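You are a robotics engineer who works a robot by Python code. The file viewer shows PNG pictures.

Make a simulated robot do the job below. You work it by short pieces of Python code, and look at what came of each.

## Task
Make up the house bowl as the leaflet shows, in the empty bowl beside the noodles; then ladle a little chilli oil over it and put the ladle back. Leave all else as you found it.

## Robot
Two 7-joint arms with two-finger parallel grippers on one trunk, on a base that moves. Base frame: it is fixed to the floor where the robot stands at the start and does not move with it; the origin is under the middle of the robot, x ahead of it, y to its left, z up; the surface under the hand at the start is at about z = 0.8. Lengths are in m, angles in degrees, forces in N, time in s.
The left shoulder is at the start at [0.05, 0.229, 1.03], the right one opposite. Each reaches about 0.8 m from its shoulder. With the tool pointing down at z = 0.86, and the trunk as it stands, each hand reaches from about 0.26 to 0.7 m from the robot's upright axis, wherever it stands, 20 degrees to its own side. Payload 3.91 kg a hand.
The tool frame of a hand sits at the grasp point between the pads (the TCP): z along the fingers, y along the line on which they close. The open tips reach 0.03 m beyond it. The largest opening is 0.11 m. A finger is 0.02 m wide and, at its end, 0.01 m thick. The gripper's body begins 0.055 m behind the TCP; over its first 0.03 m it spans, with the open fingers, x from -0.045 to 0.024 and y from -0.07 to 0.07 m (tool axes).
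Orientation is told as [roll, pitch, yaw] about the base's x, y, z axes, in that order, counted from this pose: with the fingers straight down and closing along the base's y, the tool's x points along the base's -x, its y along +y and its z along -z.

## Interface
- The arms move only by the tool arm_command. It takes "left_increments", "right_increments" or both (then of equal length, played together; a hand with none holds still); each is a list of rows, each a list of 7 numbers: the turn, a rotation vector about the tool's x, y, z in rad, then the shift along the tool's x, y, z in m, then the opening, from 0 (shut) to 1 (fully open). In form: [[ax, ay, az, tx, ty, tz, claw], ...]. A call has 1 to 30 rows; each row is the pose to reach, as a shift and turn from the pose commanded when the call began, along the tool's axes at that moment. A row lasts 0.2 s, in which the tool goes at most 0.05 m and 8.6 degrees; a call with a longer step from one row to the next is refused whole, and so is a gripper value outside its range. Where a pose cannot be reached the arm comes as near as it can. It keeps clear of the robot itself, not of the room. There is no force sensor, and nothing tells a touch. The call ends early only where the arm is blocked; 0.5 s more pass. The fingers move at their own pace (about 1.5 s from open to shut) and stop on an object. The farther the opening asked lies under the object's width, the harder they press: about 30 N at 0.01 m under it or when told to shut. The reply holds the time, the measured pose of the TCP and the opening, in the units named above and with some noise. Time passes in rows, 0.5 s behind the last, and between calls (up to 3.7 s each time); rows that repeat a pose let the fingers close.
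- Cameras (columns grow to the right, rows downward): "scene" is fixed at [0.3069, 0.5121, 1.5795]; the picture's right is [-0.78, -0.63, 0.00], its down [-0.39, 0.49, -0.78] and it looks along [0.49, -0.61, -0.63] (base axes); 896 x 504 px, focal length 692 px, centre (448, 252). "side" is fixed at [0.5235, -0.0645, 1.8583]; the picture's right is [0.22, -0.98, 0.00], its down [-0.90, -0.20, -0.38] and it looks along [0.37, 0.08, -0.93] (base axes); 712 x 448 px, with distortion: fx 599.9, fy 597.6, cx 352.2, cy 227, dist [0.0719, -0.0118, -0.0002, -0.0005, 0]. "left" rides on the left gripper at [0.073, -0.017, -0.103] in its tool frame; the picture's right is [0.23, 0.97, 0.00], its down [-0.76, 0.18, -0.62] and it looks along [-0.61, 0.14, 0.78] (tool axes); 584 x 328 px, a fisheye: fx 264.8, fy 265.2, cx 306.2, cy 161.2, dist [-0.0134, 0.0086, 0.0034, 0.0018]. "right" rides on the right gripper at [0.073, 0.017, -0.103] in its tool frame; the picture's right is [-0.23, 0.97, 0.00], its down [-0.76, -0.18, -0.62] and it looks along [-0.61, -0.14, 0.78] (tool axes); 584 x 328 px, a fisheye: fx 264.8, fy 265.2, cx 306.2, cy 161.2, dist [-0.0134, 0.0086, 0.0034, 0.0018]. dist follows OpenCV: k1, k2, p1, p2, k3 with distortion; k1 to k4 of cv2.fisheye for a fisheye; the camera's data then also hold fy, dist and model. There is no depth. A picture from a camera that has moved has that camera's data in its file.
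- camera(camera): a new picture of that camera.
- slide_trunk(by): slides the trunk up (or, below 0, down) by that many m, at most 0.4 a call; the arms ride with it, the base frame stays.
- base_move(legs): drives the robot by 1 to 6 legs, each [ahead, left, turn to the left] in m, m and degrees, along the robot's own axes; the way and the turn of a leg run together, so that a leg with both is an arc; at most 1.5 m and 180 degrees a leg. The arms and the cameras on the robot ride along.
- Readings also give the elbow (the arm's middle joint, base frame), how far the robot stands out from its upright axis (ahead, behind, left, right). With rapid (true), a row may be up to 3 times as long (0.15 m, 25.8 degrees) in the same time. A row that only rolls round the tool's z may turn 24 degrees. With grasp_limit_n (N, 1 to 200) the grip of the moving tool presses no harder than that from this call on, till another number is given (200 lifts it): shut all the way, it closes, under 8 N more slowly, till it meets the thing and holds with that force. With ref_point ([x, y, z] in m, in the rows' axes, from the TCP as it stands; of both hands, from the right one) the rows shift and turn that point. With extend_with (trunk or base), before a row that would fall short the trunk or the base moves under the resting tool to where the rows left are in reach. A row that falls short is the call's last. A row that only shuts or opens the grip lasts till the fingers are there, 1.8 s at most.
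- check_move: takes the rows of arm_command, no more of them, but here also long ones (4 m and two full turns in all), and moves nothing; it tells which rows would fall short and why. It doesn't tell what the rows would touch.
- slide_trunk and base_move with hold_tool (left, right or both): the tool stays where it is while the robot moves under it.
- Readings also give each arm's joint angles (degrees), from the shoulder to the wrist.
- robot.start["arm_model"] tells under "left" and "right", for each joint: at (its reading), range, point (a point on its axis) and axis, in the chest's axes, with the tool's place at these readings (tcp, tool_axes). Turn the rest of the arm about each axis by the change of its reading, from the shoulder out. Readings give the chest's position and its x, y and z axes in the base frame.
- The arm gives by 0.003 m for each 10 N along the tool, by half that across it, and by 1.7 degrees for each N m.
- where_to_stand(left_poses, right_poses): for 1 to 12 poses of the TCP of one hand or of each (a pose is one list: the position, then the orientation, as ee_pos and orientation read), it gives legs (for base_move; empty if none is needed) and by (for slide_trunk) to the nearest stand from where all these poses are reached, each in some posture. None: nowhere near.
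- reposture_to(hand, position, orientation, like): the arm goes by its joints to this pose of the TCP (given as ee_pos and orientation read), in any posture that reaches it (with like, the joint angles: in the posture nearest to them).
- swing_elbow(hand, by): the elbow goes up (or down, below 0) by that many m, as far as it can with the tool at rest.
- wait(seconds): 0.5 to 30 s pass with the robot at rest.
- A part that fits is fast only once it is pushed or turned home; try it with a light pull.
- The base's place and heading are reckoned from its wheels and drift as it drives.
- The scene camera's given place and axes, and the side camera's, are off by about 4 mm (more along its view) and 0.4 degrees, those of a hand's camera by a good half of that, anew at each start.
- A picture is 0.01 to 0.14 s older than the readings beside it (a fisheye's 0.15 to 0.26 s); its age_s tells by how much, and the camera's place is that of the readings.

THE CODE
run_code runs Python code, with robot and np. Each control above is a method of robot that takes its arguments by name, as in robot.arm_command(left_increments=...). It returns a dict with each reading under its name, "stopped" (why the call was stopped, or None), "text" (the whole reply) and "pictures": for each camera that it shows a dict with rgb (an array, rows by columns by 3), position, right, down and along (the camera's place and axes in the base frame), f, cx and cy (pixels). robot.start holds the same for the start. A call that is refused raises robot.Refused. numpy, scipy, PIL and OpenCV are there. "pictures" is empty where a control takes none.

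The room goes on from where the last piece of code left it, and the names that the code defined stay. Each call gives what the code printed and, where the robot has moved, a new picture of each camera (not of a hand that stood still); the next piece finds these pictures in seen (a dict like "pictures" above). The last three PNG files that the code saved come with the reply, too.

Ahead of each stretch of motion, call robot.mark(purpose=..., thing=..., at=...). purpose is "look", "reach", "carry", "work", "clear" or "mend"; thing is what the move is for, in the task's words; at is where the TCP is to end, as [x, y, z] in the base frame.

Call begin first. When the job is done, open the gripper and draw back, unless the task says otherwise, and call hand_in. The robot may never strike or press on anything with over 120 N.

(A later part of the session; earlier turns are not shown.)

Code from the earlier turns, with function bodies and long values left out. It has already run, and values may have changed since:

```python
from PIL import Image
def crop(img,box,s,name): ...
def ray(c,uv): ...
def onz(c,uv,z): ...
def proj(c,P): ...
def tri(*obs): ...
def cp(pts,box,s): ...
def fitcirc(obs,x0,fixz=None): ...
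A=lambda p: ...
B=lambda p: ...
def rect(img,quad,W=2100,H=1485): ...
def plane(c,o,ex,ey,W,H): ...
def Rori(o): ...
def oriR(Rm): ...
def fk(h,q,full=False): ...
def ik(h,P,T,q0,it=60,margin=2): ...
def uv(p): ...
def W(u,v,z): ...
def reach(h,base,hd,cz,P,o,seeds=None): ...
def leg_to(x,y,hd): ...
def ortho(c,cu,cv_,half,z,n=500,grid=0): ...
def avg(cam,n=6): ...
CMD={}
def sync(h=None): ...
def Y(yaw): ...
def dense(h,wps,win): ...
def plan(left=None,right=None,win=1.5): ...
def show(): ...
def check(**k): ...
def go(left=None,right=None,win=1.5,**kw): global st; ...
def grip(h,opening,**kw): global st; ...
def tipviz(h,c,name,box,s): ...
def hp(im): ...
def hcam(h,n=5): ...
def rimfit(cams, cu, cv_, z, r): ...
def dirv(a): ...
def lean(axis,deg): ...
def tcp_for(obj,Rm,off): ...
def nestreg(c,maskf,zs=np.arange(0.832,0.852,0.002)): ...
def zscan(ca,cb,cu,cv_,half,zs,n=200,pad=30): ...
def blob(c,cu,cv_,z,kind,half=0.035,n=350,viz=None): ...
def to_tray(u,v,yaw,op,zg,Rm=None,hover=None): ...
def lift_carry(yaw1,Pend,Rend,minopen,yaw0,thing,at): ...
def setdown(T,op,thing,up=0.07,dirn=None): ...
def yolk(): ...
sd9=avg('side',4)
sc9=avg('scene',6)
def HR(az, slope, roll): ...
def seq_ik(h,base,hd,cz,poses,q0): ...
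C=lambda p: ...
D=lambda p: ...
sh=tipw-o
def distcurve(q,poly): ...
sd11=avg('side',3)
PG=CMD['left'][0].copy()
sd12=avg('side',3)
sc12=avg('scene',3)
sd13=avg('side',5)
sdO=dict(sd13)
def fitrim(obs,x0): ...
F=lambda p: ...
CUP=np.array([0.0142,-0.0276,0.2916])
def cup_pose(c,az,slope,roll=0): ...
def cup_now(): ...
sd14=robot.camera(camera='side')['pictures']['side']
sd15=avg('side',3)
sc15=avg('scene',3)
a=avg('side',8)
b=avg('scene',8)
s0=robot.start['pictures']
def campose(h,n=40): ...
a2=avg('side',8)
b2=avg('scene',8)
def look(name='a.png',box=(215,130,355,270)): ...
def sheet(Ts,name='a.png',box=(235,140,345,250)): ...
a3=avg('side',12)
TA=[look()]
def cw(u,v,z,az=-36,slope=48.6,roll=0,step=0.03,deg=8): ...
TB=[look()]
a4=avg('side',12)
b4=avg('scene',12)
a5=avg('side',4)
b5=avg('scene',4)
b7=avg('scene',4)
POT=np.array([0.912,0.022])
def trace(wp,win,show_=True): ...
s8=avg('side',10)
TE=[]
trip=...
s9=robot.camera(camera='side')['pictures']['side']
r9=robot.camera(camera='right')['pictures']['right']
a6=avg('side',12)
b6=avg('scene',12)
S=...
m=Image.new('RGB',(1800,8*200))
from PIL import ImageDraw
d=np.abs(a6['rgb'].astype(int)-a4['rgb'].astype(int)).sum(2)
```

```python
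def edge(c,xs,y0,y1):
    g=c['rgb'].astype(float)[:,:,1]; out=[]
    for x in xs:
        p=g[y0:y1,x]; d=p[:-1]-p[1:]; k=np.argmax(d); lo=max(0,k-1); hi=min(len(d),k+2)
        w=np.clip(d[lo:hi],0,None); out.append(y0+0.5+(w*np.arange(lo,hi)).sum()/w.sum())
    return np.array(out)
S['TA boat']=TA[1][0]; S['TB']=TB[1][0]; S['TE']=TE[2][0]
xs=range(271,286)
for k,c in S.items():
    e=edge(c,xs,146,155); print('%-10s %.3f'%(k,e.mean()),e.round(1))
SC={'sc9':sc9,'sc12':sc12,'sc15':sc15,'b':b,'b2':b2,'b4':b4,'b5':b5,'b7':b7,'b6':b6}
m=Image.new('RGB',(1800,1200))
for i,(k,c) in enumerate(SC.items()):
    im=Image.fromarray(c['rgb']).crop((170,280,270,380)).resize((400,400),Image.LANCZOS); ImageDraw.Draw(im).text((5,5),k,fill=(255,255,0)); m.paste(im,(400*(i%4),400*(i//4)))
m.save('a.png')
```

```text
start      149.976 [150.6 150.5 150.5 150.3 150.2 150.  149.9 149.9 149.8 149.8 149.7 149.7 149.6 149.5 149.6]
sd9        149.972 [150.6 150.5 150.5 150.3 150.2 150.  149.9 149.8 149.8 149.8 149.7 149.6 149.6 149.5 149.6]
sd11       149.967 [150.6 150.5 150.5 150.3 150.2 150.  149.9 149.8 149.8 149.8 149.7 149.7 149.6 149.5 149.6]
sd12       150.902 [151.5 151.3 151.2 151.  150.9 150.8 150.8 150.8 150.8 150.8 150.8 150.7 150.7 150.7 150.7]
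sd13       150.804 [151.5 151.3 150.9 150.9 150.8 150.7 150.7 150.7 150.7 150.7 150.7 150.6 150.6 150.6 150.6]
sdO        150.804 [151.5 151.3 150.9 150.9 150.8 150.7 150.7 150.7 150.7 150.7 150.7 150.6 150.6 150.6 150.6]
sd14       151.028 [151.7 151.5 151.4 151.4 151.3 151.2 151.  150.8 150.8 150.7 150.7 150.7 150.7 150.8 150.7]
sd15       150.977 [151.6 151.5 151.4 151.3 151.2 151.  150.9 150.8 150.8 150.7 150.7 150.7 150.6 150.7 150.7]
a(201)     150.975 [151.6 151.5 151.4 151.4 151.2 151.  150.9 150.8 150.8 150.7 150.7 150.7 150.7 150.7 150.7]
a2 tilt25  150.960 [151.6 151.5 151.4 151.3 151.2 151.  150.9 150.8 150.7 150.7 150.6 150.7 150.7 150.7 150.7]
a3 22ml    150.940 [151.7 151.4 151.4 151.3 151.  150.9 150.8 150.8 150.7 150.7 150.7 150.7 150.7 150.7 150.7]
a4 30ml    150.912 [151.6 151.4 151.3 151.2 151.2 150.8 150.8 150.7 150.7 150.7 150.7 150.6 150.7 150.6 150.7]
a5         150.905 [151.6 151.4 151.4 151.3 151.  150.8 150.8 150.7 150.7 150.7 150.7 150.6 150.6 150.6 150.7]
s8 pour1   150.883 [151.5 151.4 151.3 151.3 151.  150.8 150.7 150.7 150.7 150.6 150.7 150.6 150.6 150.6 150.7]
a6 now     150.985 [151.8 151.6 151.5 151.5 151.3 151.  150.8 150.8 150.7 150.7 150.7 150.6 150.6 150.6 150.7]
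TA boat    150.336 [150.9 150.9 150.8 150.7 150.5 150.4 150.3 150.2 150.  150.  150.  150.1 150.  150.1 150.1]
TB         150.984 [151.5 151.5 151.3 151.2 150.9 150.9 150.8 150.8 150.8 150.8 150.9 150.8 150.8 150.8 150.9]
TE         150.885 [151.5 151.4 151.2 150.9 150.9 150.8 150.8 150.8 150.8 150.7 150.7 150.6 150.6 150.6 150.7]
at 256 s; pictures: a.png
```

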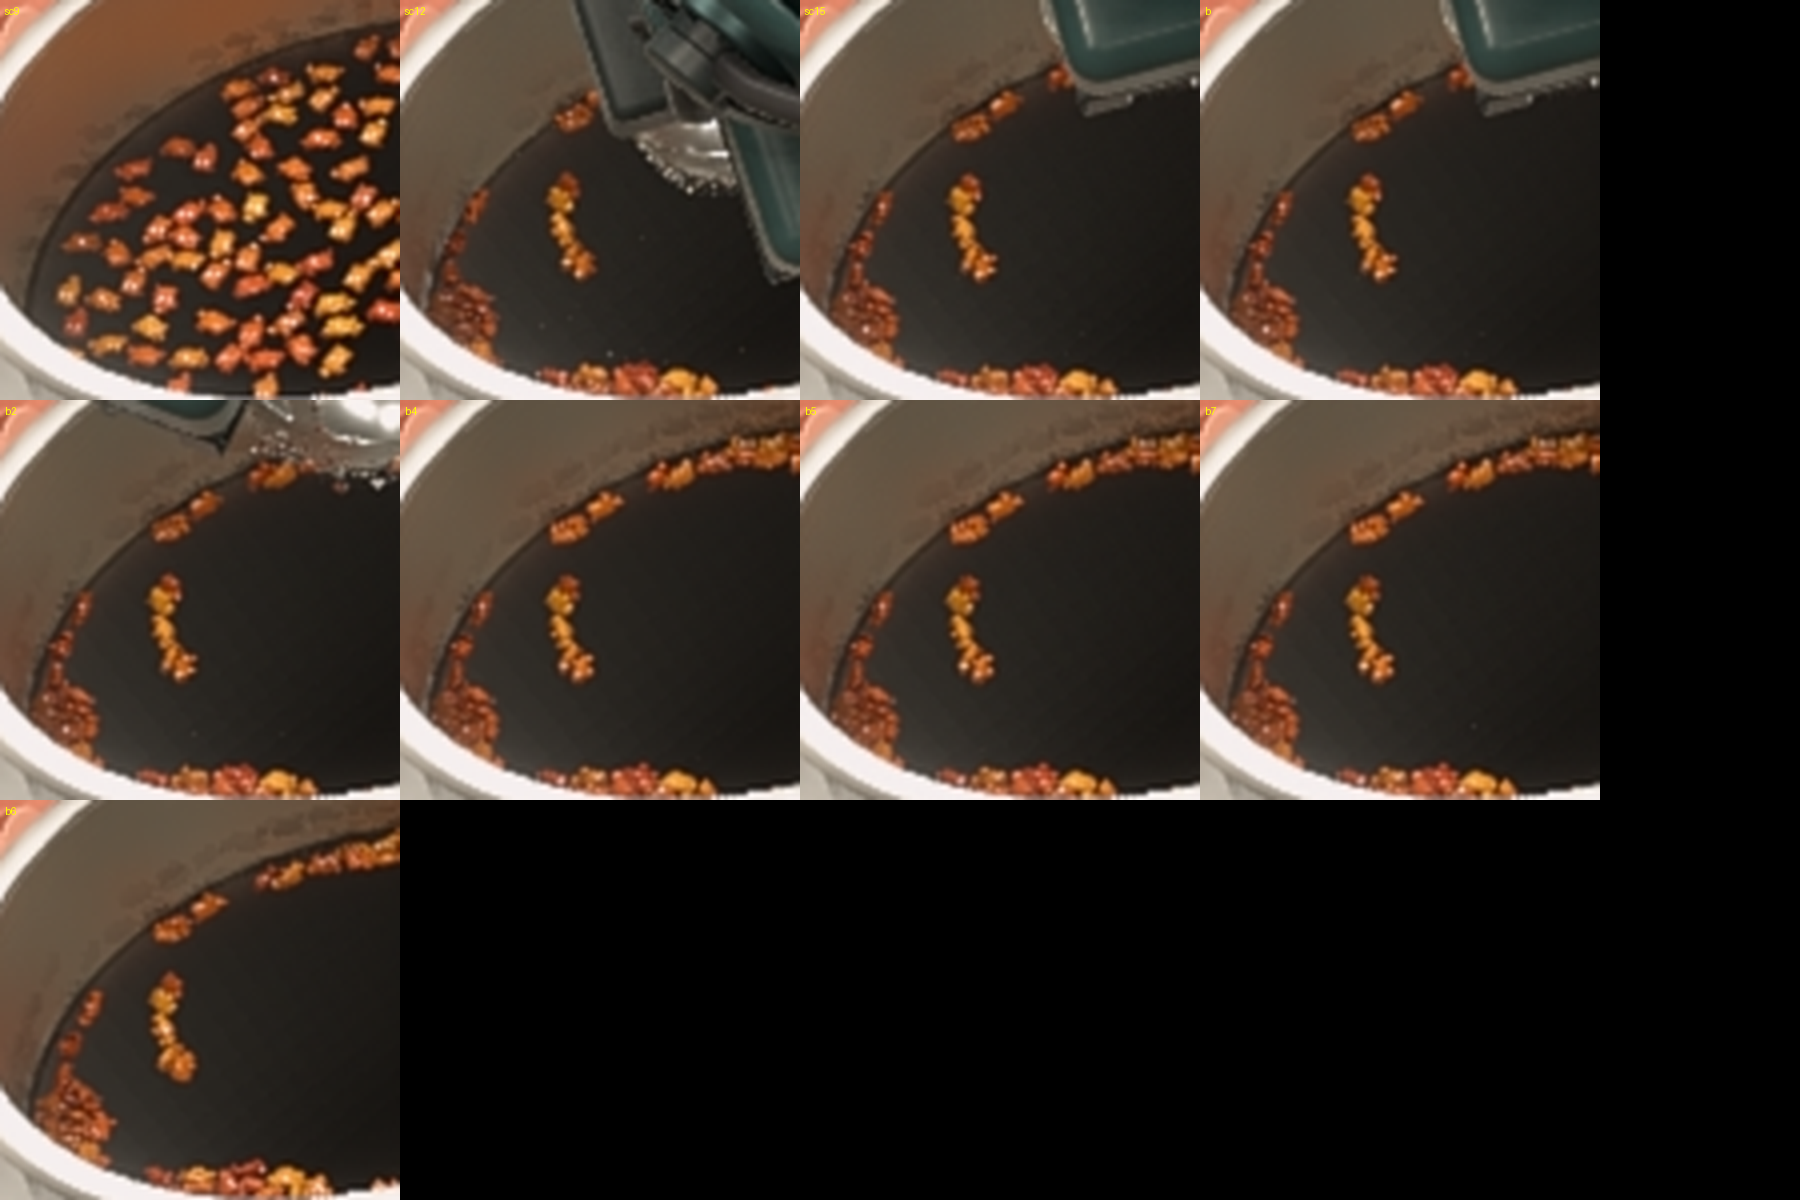

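```python
def hclr(P,Rm):
    ss=np.linspace(0,1,200)[:,None]; pts=np.array([uv(P+Rm@(s*np.array([0.0142,-0.0015,0.268]))) for s in ss])
    rr=np.linalg.norm(pts[:,:2]-POT,axis=1); return np.hypot(rr-0.126,pts[:,2]-0.952).min()
print('rest',hclr(PG,HR(-31.7,47.4,-90)))
for c_,az,ro in (((0.93,0.005,0.85),-40,38),((0.94,0.0,0.85),-38,38),((0.945,0.0,0.85),-36,38),((0.945,0.0,0.845),-36,30)):
    print(c_,az,ro,hclr(*cup_pose(W(*c_),az,48.6,ro)))
back=[cw(0.665,-0.41,0.965,az=-85,slope=46,roll=50,step=0.025,deg=8),
      cw(0.78,-0.23,1.028,az=-64,slope=48,roll=40,step=0.038,deg=8),
      cw(0.915,-0.025,1.025,az=-41,roll=38,step=0.038,deg=8),
      cw(0.942,0.0,0.96,az=-37,roll=38,step=0.032),
      cw(0.942,0.0,0.85,az=-37,roll=38,step=0.02)]
o=trace(back,2); check(left=back,win=2)
```

```text
rest 0.00890666375497318
(0.93, 0.005, 0.85) -40 38 0.027632491837874643
(0.94, 0.0, 0.85) -38 38 0.035598566146705764
(0.945, 0.0, 0.85) -36 38 0.03828282463385253
(0.945, 0.0, 0.845) -36 30 0.032513506260063135
u v z tilt | dTCP dang dcup | r_pot clr_rim r_bowl
0.658 -0.424 0.939 36.463 0.006 1.289 0.006 0.513 0.346 0.029
0.664 -0.415 0.954 34.797 0.018 3.674 0.018 0.502 0.334 0.034
0.678 -0.392 0.971 32.884 0.028 5.393 0.031 0.476 0.308 0.054
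0.700 -0.360 0.985 31.377 0.036 5.826 0.042 0.437 0.270 0.090
0.724 -0.324 0.998 29.933 0.037 5.914 0.045 0.394 0.229 0.132
0.747 -0.287 1.010 28.480 0.037 5.914 0.046 0.350 0.189 0.175
0.771 -0.248 1.021 27.133 0.037 5.843 0.047 0.305 0.148 0.220
0.797 -0.208 1.027 26.283 0.036 5.519 0.048 0.257 0.107 0.268
0.826 -0.166 1.027 25.900 0.037 5.244 0.051 0.207 0.065 0.318
0.855 -0.123 1.027 25.591 0.037 5.205 0.052 0.156 0.034 0.370
0.883 -0.079 1.026 25.287 0.037 5.205 0.053 0.105 0.030 0.423
0.908 -0.040 1.020 25.046 0.032 4.562 0.047 0.062 0.048 0.469
0.925 -0.016 1.000 24.944 0.027 2.992 0.035 0.040 0.054 0.498
0.936 -0.006 0.972 24.940 0.030 1.654 0.032 0.037 0.049 0.513
0.941 -0.001 0.948 24.940 0.024 0.796 0.025 0.037 0.047 0.520
0.942 -0.000 0.928 24.940 0.020 0.080 0.020 0.037 0.051 0.521
0.942 0.000 0.908 24.940 0.020 0.000 0.020 0.037 0.059 0.521
0.942 -0.000 0.889 24.940 0.020 0.000 0.020 0.037 0.070 0.521
0.942 -0.000 0.869 24.940 0.020 0.000 0.020 0.037 0.083 0.521
0.942 -0.000 0.855 24.940 0.014 0.000 0.014 0.037 0.093 0.521
0.942 0.000 0.850 24.940 0.005 0.000 0.005 0.037 0.097 0.521
{'left': 21}
every row is in reach
at 256 s; pictures: scene, side
```

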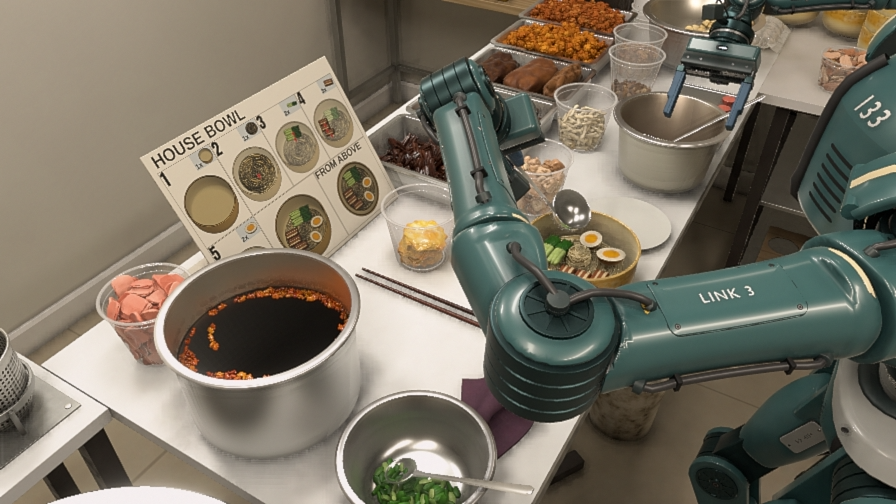

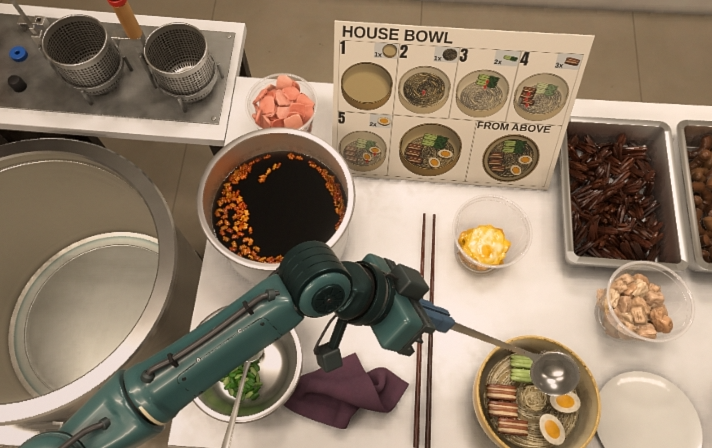

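```python
lift=[cw(0.936,0.002,0.985,az=-38,roll=38,step=0.042,deg=8),
      cw(0.918,-0.008,1.03,az=-41,roll=24,step=0.036,deg=8.2),
      cw(0.872,-0.075,1.03,az=-50,roll=0,step=0.036,deg=8.2),
      cw(0.80,-0.19,1.02,az=-60,roll=0,step=0.03,deg=6)]
sv=CMD['left']; CMD['left']=[back[-1][0],back[-1][1],sv[2]]
o=trace(lift,1.4); CMD['left']=sv
def redness(s,c):
    p=proj(s,c); x,y=int(round(p[0])),int(round(p[1])); q=s['rgb'][y-10:y+11,x-10:x+11].astype(float).reshape(-1,3)
    return np.mean((q[:,0]>1.8*q[:,1])&(q[:,0]>25)), q.mean(0)
print(redness(TE[2][0],W(0.9,-0.02,0.905)-sh),redness(a5,W(0.662,-0.421,0.94)-sh))
```

```text
u v z tilt | dTCP dang dcup | r_pot clr_rim r_bowl
0.941 0.000 0.865 24.940 0.015 0.109 0.015 0.037 0.087 0.521
0.940 0.001 0.903 24.940 0.038 0.283 0.038 0.035 0.064 0.520
0.938 0.001 0.944 24.940 0.041 0.305 0.041 0.033 0.052 0.519
0.934 0.001 0.983 23.781 0.039 1.384 0.039 0.031 0.057 0.516
0.923 -0.005 1.015 18.765 0.031 6.521 0.034 0.030 0.070 0.505
0.907 -0.024 1.029 12.194 0.021 8.008 0.029 0.046 0.066 0.481
0.887 -0.053 1.029 5.240 0.025 8.039 0.035 0.079 0.044 0.445
0.867 -0.084 1.029 0.764 0.027 4.924 0.037 0.115 0.031 0.409
0.847 -0.116 1.026 0.485 0.029 2.339 0.038 0.153 0.033 0.371
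0.827 -0.149 1.024 0.485 0.029 2.823 0.038 0.191 0.051 0.332
0.807 -0.179 1.021 0.485 0.027 2.622 0.035 0.226 0.077 0.297
0.800 -0.190 1.020 0.485 0.011 1.009 0.014 0.240 0.088 0.284
(np.float64(1.0), array([72.6168, 13.8322,  9.1519])) (np.float64(0.0), array([184.1973, 168.2766, 152.3356]))
at 256 s; pictures: none, as the robot has not moved
```

```python
robot.mark(purpose='mend',thing='ladle: back to the pot and deep into the chilli oil',at=back[-1][0].tolist())
go(left=back,win=2)
robot.mark(purpose='carry',thing='ladle of chilli oil: out of the pot, towards the house bowl',at=lift[-1][0].tolist())
go(left=lift,win=1.4)
sF=robot.camera(camera='side')['pictures']['side']
red=redness(sF,W(0.80,-0.19,1.015)-sh); print(red)
rest_=[cw(0.69,-0.375,0.965,az=-83,roll=0,step=0.026,deg=6),
      cw(0.665,-0.420,0.940,az=-87.5,slope=48,roll=6,step=0.018,deg=5),
      cw(0.657,-0.427,0.934,az=-88,slope=45,roll=55,step=0.02,deg=8.2)]
if red[0]>0.25:
    robot.mark(purpose='work',thing='ladle a little chilli oil over the house bowl',at=rest_[-1][0].tolist())
    go(left=rest_,win=2)
    sG=robot.camera(camera='side')['pictures']['side']; crop(sG['rgb'],(440,290,640,448),5,'b.png')
cup_now()
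crop(sF['rgb'],(190,120,490,340),5,'a.png')
```

```text
left uvz [0.7979 0.1452 1.0591] ori [-34.6, -23.9, 30.2] open 0.0028 err [ 0.6  0.8 -1. ] q [81.0, 64.5, -81.4, 62.9, 115.9, -58.1, 3.8] elbow [0.399 0.192 1.211]
right uvz [ 0.5318 -0.6191  1.067 ] ori [-5.3, 47.9, -89.5] open 0.0884 err [ 1.7  1.1 -3. ] q [61.2, 95.1, -69.9, 115.5, -43.1, 68.3, -77.5] elbow [ 0.246 -0.849  1.241]
t 260.0 stopped None chest [0.2398, -0.279, 1.2328]
left uvz [0.7031 0.0037 1.2195] ori [-41.5, -0.2, 37.9] open 0.0027 err [-2.6  1.3 -1. ] q [100.3, 69.5, -79.5, 91.6, 118.5, -75.9, 54.5] elbow [0.372 0.201 1.256]
right uvz [ 0.5318 -0.6191  1.067 ] ori [-5.3, 47.9, -89.5] open 0.0884 err [ 1.7  1.1 -3. ] q [67.4, 94.9, -75.6, 115.5, -43.6, 68.8, -77.0] elbow [ 0.246 -0.85   1.24 ]
t 263.1 stopped None chest [0.2403, -0.2794, 1.2312]
(np.float64(1.0), array([104.2925,  20.517 ,  13.3129]))
left uvz [ 0.6798 -0.2162  1.1375] ori [-30.1, -35.7, -35.4] open 0.0027 err [-0.8  0.6  0.3] q [85.4, 47.5, -76.5, 99.1, 116.7, -64.5, -5.9] elbow [0.473 0.136 1.218]
right uvz [ 0.5317 -0.6193  1.067 ] ori [-5.3, 47.9, -89.5] open 0.0884 err [ 1.6  0.9 -3. ] q [67.3, 95.0, -75.4, 115.5, -43.6, 68.9, -76.9] elbow [ 0.247 -0.85   1.237]
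t 267.5 stopped None chest [0.2404, -0.2808, 1.2308]
cup [ 0.6563 -0.4275  0.9356] tilt 37.3 [-0.5541  0.2451  0.7955]
at 268 s; pictures: scene, side, b.png, a.png
```

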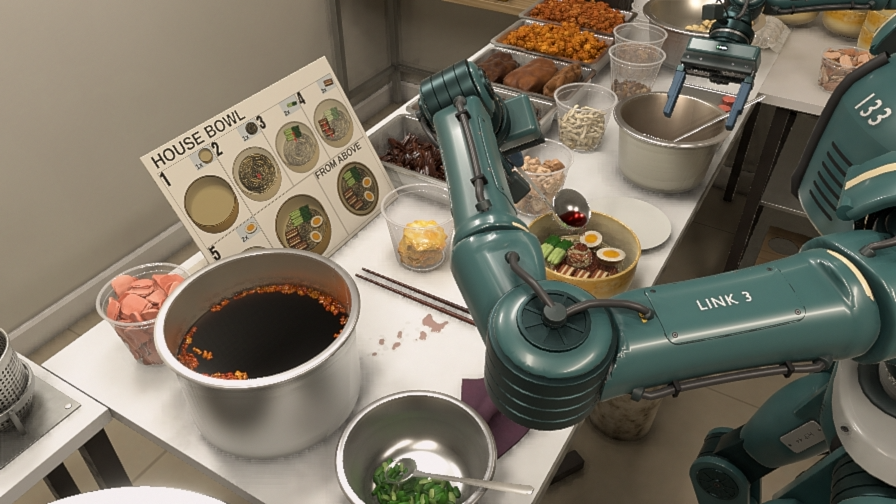

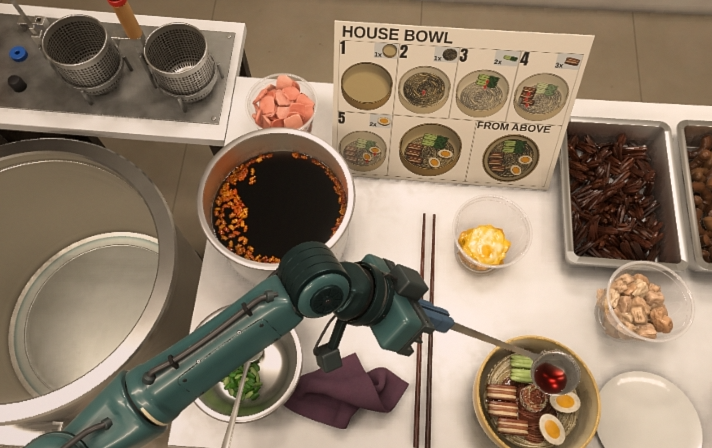

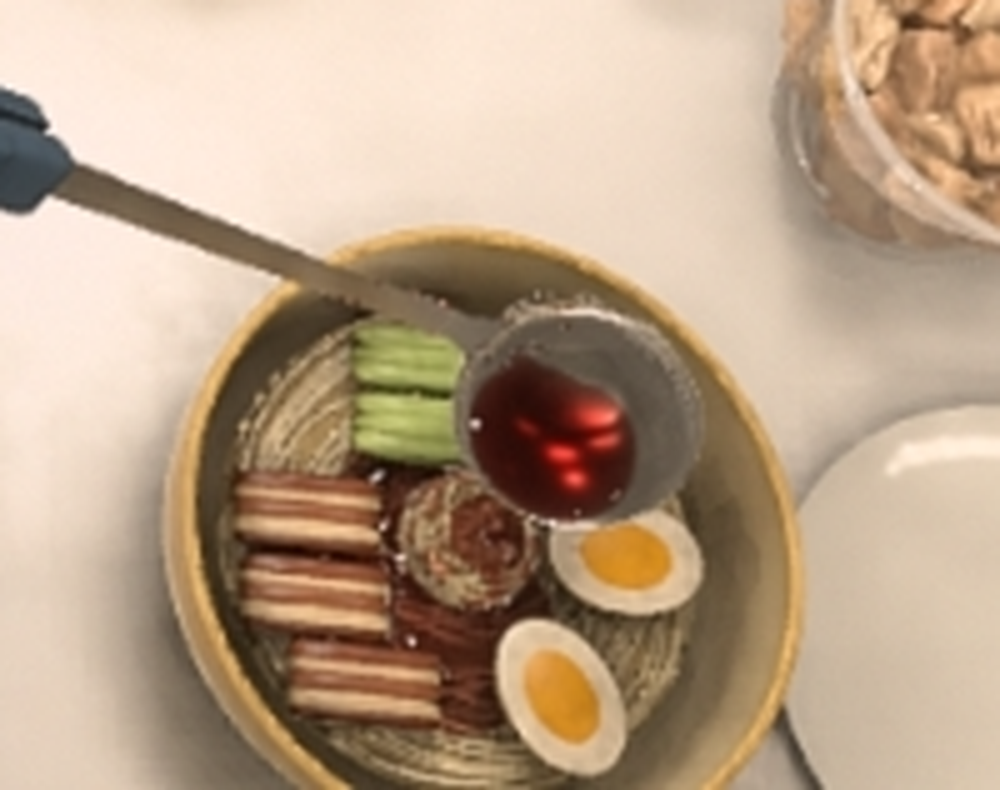

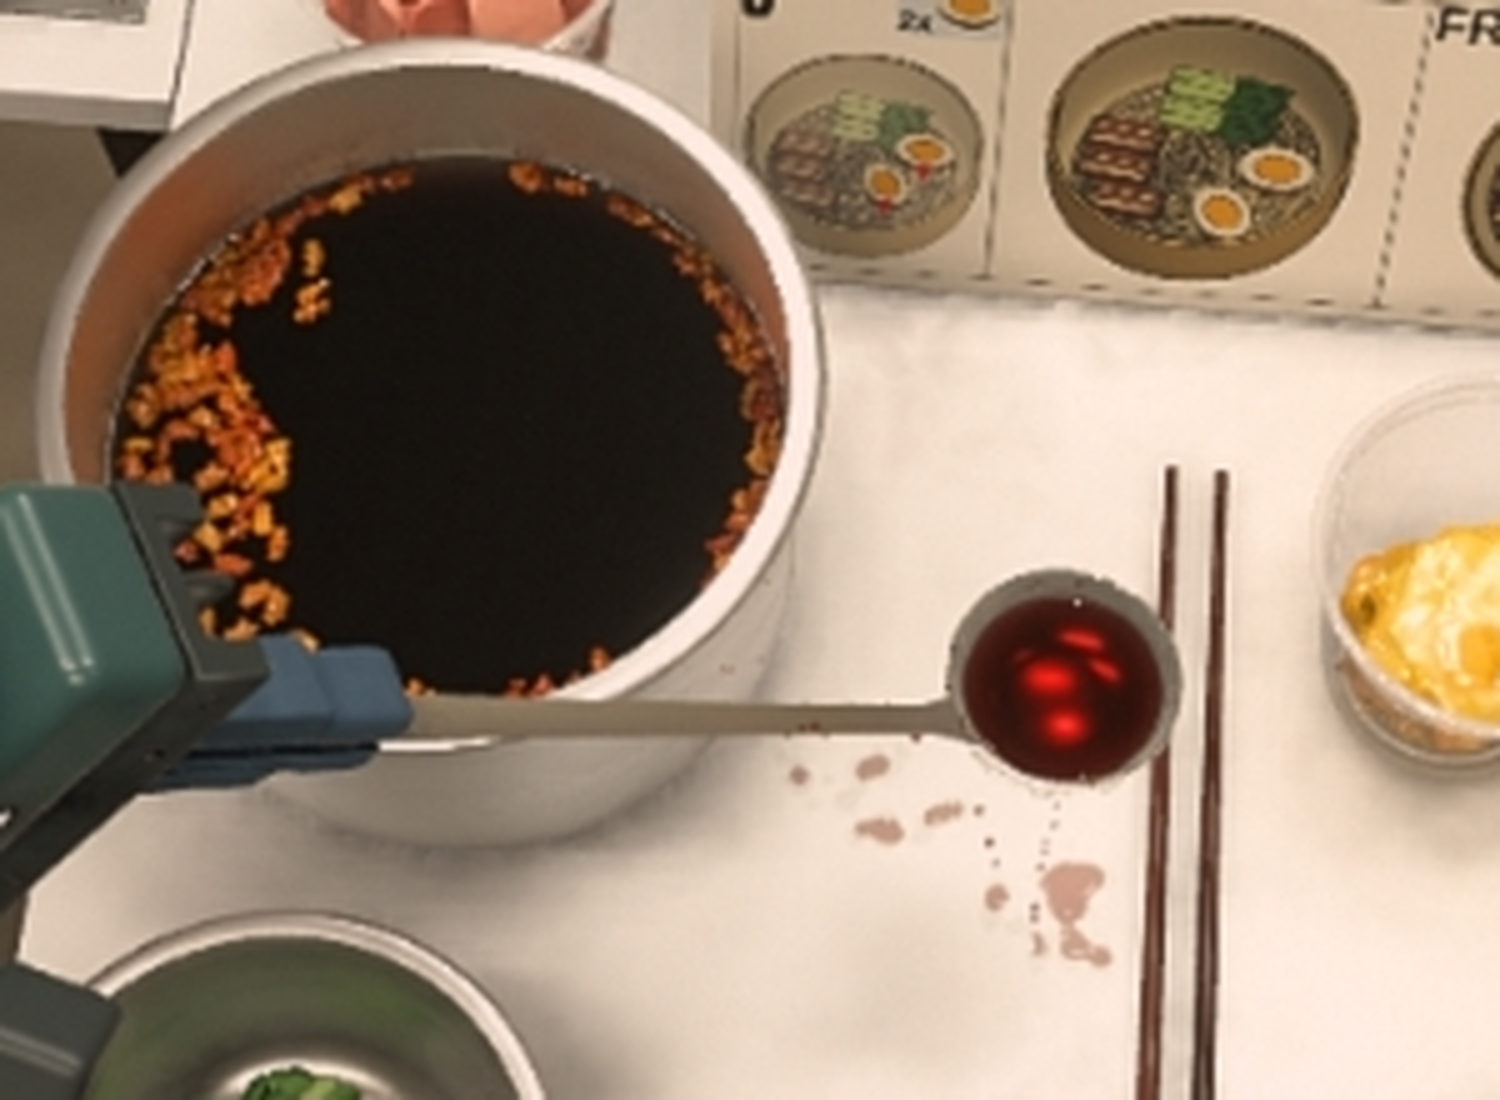

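```python
wp=[cw(0.652,-0.430,0.932,az=-88,slope=41,roll=88,step=0.02,deg=7),cw(0.644,-0.428,0.932,az=-88,slope=36,roll=118,step=0.02,deg=7)]
robot.mark(purpose='work',thing='ladle a little chilli oil over the house bowl',at=wp[-1][0].tolist())
go(left=wp,win=1.2)
cup_now()
sH=robot.camera(camera='side')['pictures']['side']; rH=robot.camera(camera='right')['pictures']['right']; bH=robot.camera(camera='scene')['pictures']['scene']
crop(sH['rgb'],(440,290,640,448),5,'a.png'); crop(rH['rgb'],(280,0,480,120),5,'r.png'); crop(bH['rgb'],(340,160,660,380),4,'b.png')
```

```text
left uvz [ 0.6531 -0.2058  1.1244] ori [33.1, -45.5, -122.4] open 0.0027 err [-1.   0.6  0.4] q [71.1, 53.1, -65.0, 105.9, 117.3, -60.5, -72.7] elbow [0.443 0.153 1.175]
right uvz [ 0.5318 -0.6192  1.067 ] ori [-5.3, 47.9, -89.5] open 0.0884 err [ 1.7  1.  -3. ] q [67.2, 94.9, -75.5, 115.5, -43.6, 68.7, -77.1] elbow [ 0.247 -0.848  1.241]
t 271.3 stopped None chest [0.2413, -0.2801, 1.2319]
cup [ 0.6441 -0.4274  0.9325] tilt 79.4 [-0.6161  0.7658  0.1841]
at 272 s; pictures: scene, left, side, a.png, r.png, b.png
```

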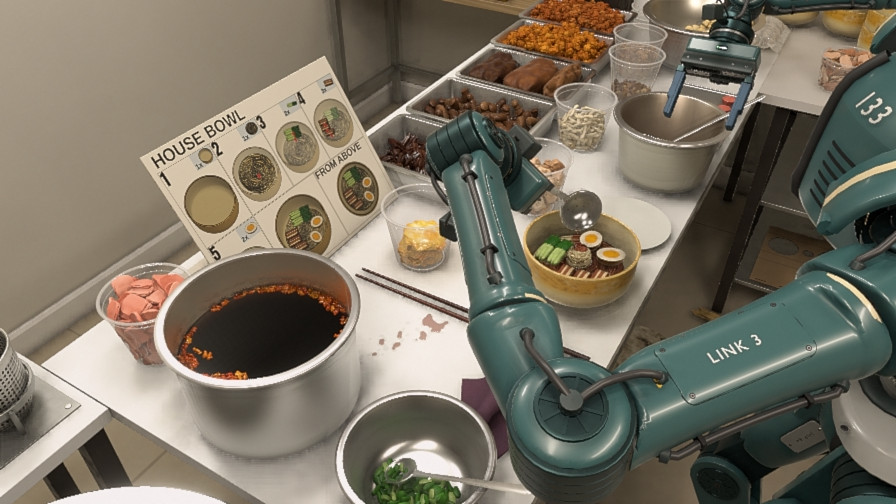

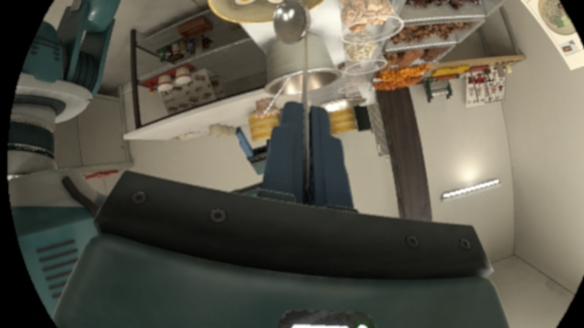

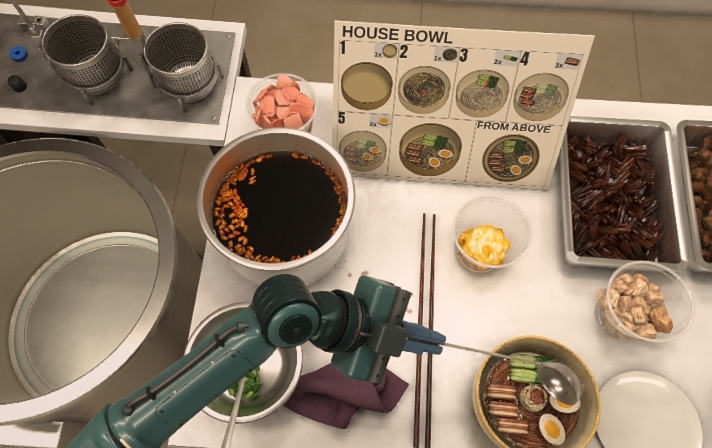

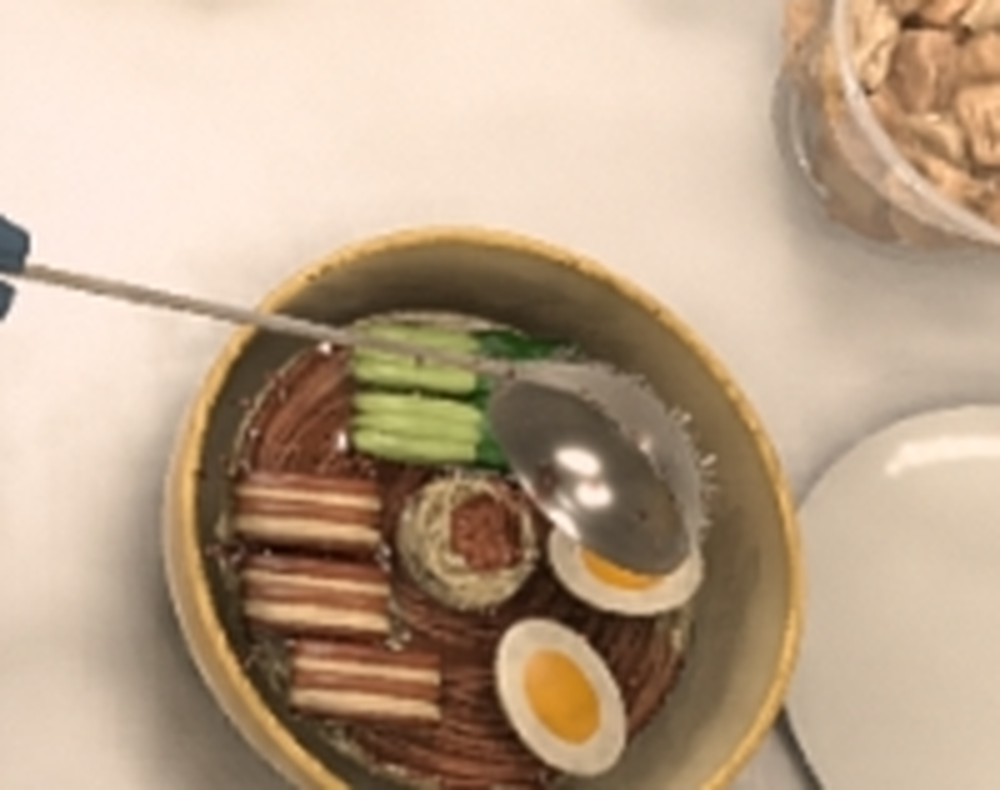

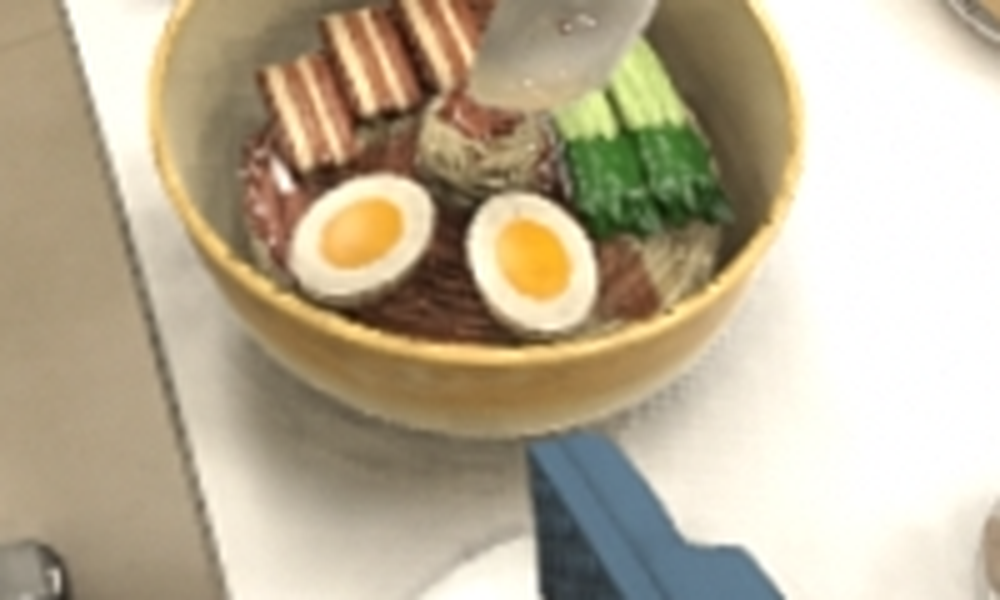

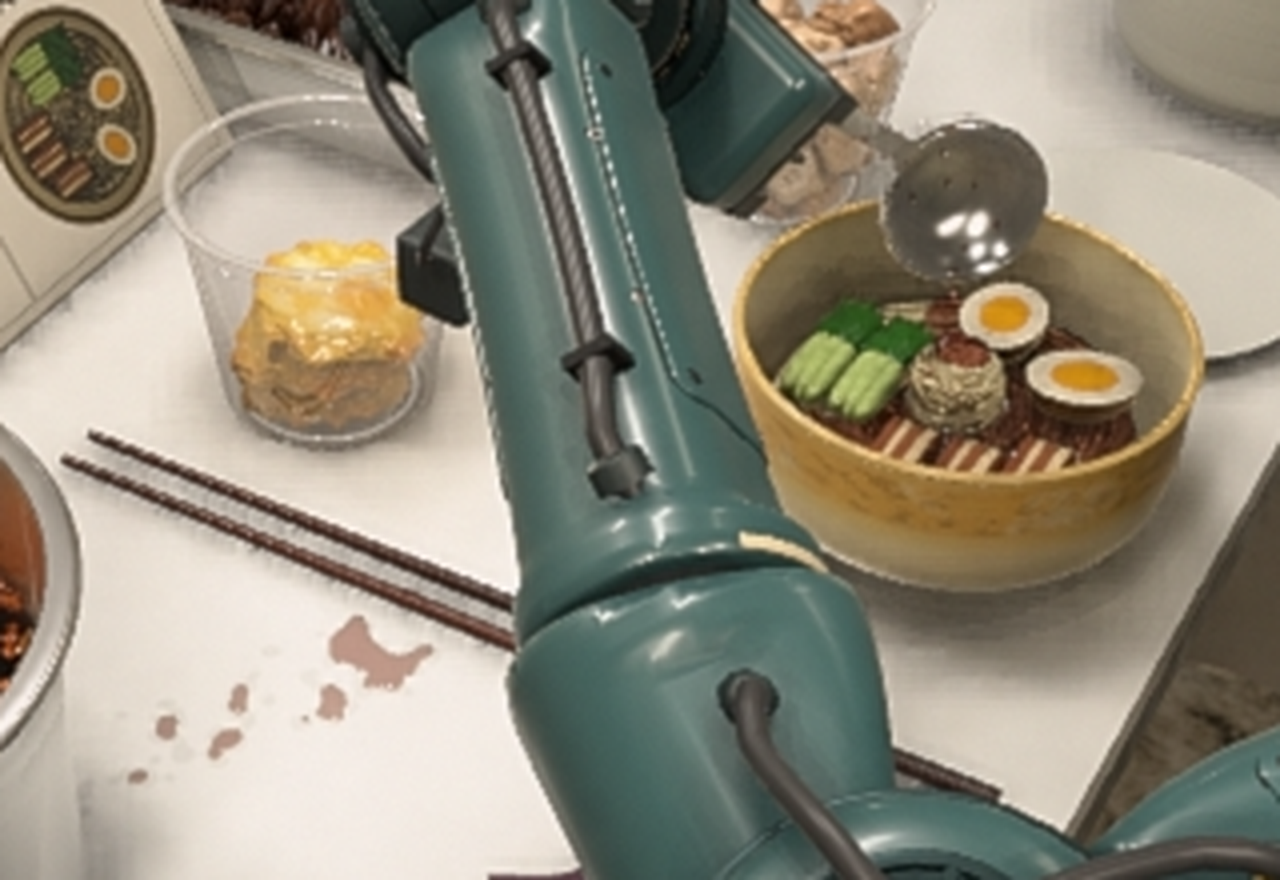

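```python
bI=avg('scene',4); crop(bI['rgb'],(520,175,650,300),7,'b.png')
RG=HR(-31.7,47.4,-90); print(uv(PG),uv(PG+RG@CUP))
back=[cw(0.652,-0.42,0.955,az=-87,slope=42,roll=72,step=0.03,deg=8.2),
      cw(0.775,-0.235,1.028,az=-64,slope=47,roll=40,step=0.038,deg=8.2),
      cw(0.915,-0.025,1.025,az=-38,slope=47.4,roll=26,step=0.038,deg=8),
      cw(0.946,0.0,0.96,az=-32,slope=47.4,roll=26,step=0.032),
      cw(0.947,0.0,0.885,az=-31.7,slope=47.4,roll=24,step=0.02)]
o=trace(back,2); check(left=back,win=2)
```

```text
[0.7684 0.125  1.0194] [ 0.9462 -0.0015  0.8234]
u v z tilt | dTCP dang dcup | r_pot clr_rim r_bowl
0.645 -0.428 0.933 78.107 0.002 2.074 0.001 0.523 0.356 0.018
0.646 -0.426 0.935 74.776 0.004 5.831 0.003 0.521 0.354 0.018
0.648 -0.425 0.939 69.948 0.006 8.030 0.004 0.519 0.352 0.019
0.649 -0.423 0.943 64.867 0.006 8.045 0.004 0.517 0.349 0.020
0.650 -0.422 0.947 59.576 0.006 8.045 0.004 0.515 0.348 0.021
0.651 -0.421 0.951 54.133 0.006 8.038 0.005 0.514 0.346 0.022
0.659 -0.412 0.959 49.350 0.012 7.897 0.014 0.503 0.335 0.029
0.675 -0.392 0.971 45.576 0.025 7.937 0.028 0.477 0.309 0.051
0.695 -0.365 0.984 42.146 0.030 8.045 0.036 0.444 0.277 0.083
0.715 -0.337 0.996 38.584 0.030 8.045 0.037 0.410 0.244 0.117
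0.734 -0.307 1.007 34.920 0.030 8.045 0.038 0.374 0.211 0.152
0.753 -0.275 1.017 31.189 0.030 8.045 0.038 0.337 0.177 0.188
0.774 -0.241 1.025 27.789 0.031 7.956 0.040 0.297 0.142 0.227
0.801 -0.204 1.029 25.278 0.033 7.830 0.046 0.252 0.103 0.273
0.831 -0.162 1.029 23.355 0.035 7.845 0.051 0.201 0.062 0.325
0.861 -0.119 1.028 21.397 0.035 7.848 0.053 0.149 0.033 0.377
0.889 -0.072 1.027 19.399 0.035 7.838 0.054 0.097 0.034 0.431
0.913 -0.034 1.017 17.923 0.029 6.425 0.046 0.056 0.050 0.476
0.930 -0.013 0.994 17.395 0.027 4.051 0.036 0.040 0.052 0.503
0.941 -0.004 0.966 17.321 0.029 2.309 0.032 0.039 0.045 0.517
0.946 -0.000 0.943 17.087 0.023 1.243 0.024 0.041 0.044 0.523
0.946 -0.000 0.924 16.747 0.020 0.594 0.020 0.041 0.049 0.523
0.947 -0.000 0.904 16.405 0.020 0.578 0.019 0.041 0.058 0.524
0.947 -0.000 0.890 16.156 0.014 0.420 0.014 0.041 0.066 0.524
0.947 -0.000 0.885 16.067 0.005 0.149 0.005 0.041 0.069 0.524
{'left': 25}
every row is in reach
at 278 s; pictures: scene, side, b.png
```

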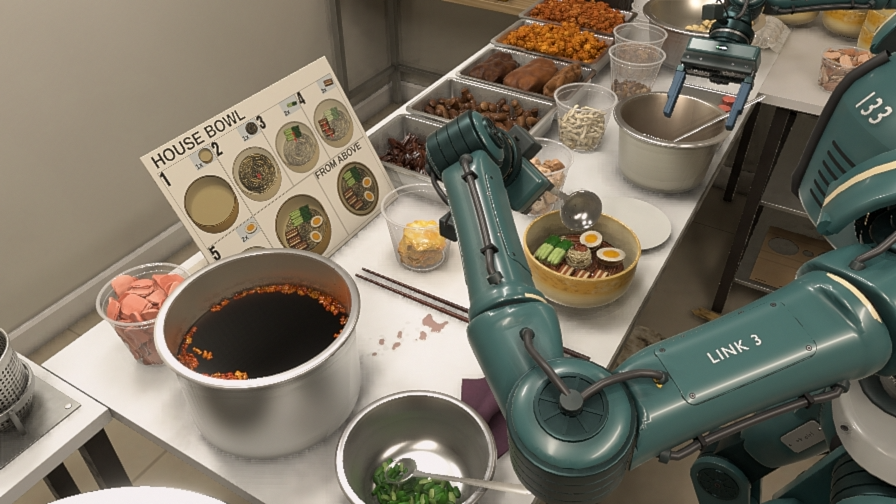

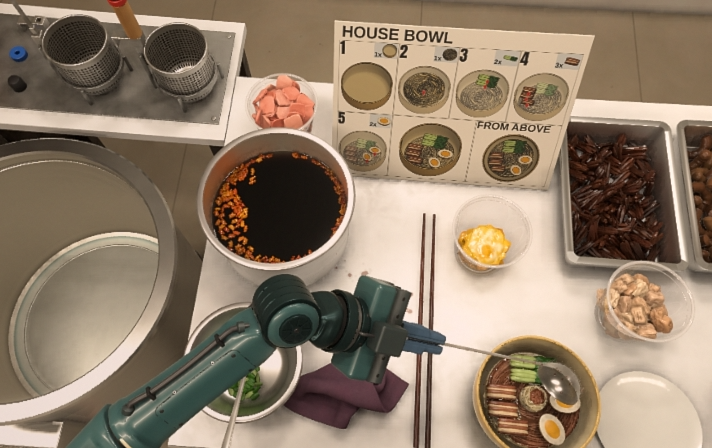

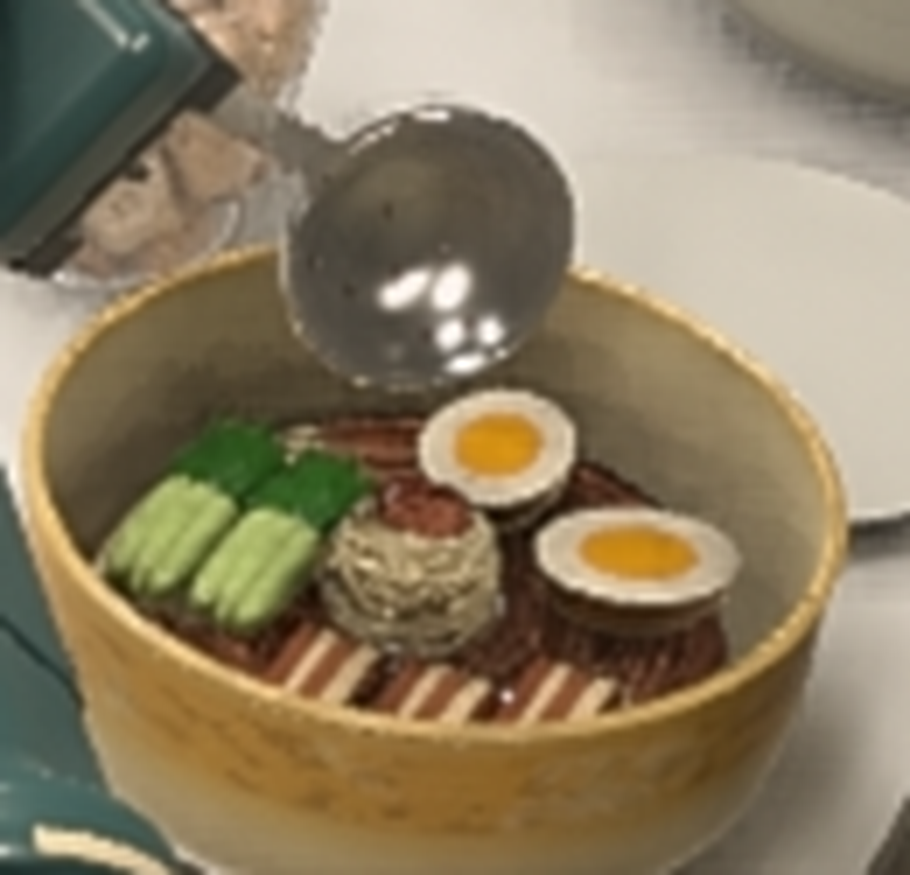

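```python
robot.mark(purpose='carry',thing='ladle: put it back in the chilli oil pot',at=PG.tolist())
go(left=back,win=2)
wp=[cw(0.947,-0.001,0.85,az=-31.7,slope=47.4,roll=2,step=0.014,deg=7),(PG+np.array([0,0,0.002]),RG,None,0.01,5)]
go(left=wp,win=1.5)
cup_now()
sJ=avg('side',3); lJ=avg('left',2)
m=Image.new('RGB',(1600,800))
m.paste(Image.fromarray(sd11['rgb']).crop((130,140,330,340)).resize((800,800),Image.LANCZOS),(0,0))
m.paste(Image.fromarray(sJ['rgb']).crop((130,140,330,340)).resize((800,800),Image.LANCZOS),(800,0)); m.save('a.png')
```

```text
left uvz [0.7783 0.1313 1.0851] ori [-40.3, -16.0, 48.0] open 0.0028 err [-1.2 -0.7 -1.4] q [81.2, 70.9, -79.2, 76.5, 108.7, -54.3, 32.5] elbow [0.366 0.206 1.214]
right uvz [ 0.5317 -0.6192  1.067 ] ori [-5.3, 47.9, -89.5] open 0.0884 err [ 1.6  1.  -3. ] q [67.3, 95.0, -75.4, 115.5, -43.6, 68.8, -77.0] elbow [ 0.245 -0.849  1.239]
t 283.4 stopped None chest [0.2399, -0.2803, 1.2295]
left uvz [0.767  0.1252 1.0224] ori [-43.4, 0.0, 66.0] open 0.0028 err [-1.4 -0.   1. ] q [77.5, 72.1, -86.1, 78.7, 113.0, -43.7, 52.3] elbow [0.36  0.205 1.205]
right uvz [ 0.5315 -0.6193  1.0671] ori [-5.3, 47.9, -89.4] open 0.0884 err [ 1.4  0.9 -2.9] q [67.2, 95.0, -75.0, 115.5, -43.5, 69.0, -76.8] elbow [ 0.246 -0.848  1.238]
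t 285.6 stopped None chest [0.2404, -0.279, 1.2299]
cup [ 0.9468 -0.003   0.8295] tilt 1.8 [-0.0256  0.0159  0.9995]
at 288 s; pictures: scene, left, side, a.png
```

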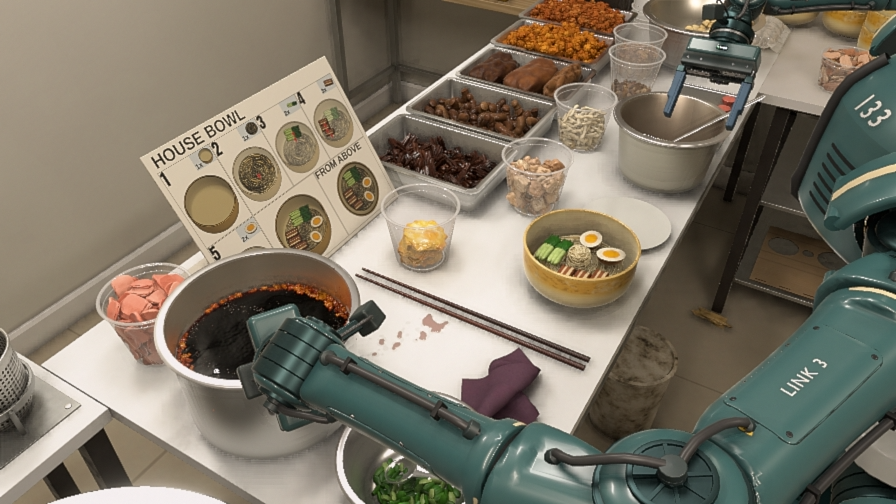

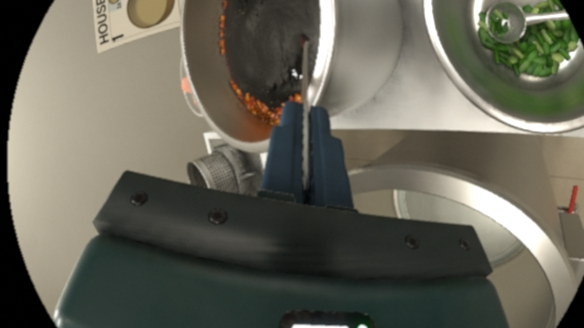

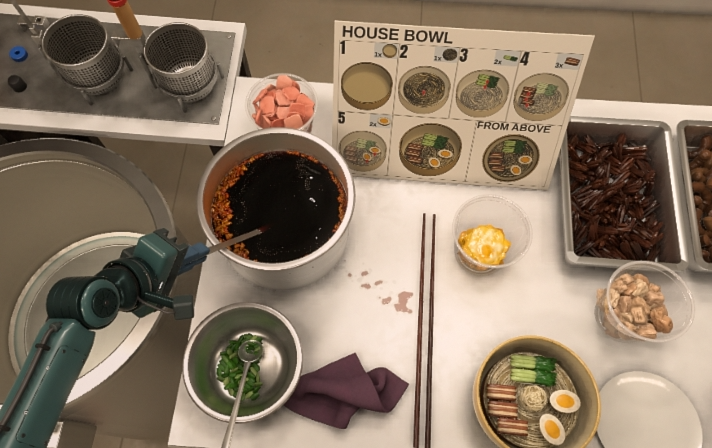

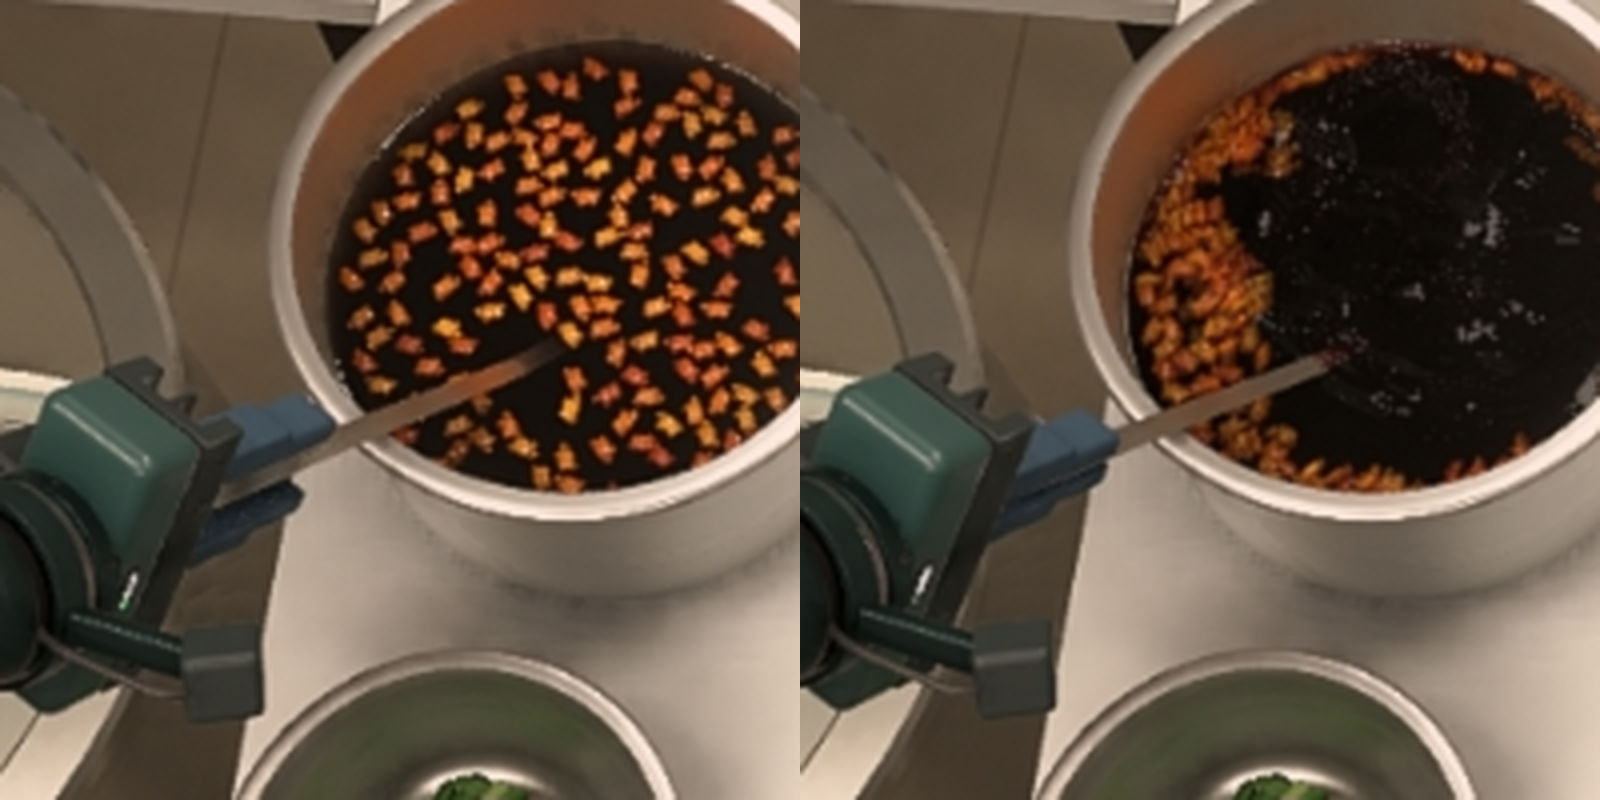

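```python
sK=avg('side',10); bK=avg('scene',8); rK=avg('right',6)
for k,c in (('sd11',sd11),('a6',a6),('sF',sF),('sG',sG),('sH',sH),('sK',sK)):
    e=edge(c,range(271,286),146,155); print('%-6s %.3f'%(k,e.mean()),e.round(1))
crop(sK['rgb'],(330,250,610,448),6,'a.png'); crop(rK['rgb'],(290,0,460,100),8,'r.png'); crop(bK['rgb'],(515,195,650,315),8,'b.png')
```

```text
sd11   149.967 [150.6 150.5 150.5 150.3 150.2 150.  149.9 149.8 149.8 149.8 149.7 149.7 149.6 149.5 149.6]
a6     150.985 [151.8 151.6 151.5 151.5 151.3 151.  150.8 150.8 150.7 150.7 150.7 150.6 150.6 150.6 150.7]
sF     150.967 [151.6 151.3 151.3 151.3 151.3 151.  150.9 150.8 150.8 150.7 150.7 150.7 150.7 150.7 150.7]
sG     150.920 [151.4 151.3 151.3 151.3 151.2 150.9 150.9 150.8 150.7 150.7 150.7 150.7 150.7 150.7 150.7]
sH     150.894 [151.3 151.3 151.3 151.3 151.2 150.9 150.9 150.7 150.6 150.7 150.6 150.6 150.6 150.7 150.7]
sK     151.625 [153.1 152.8 152.5 152.3 152.6 152.6 152.3 152.4 152.4 152.3 149.7 149.7 149.9 149.9 149.9]
at 300 s; pictures: a.png, r.png, b.png
```

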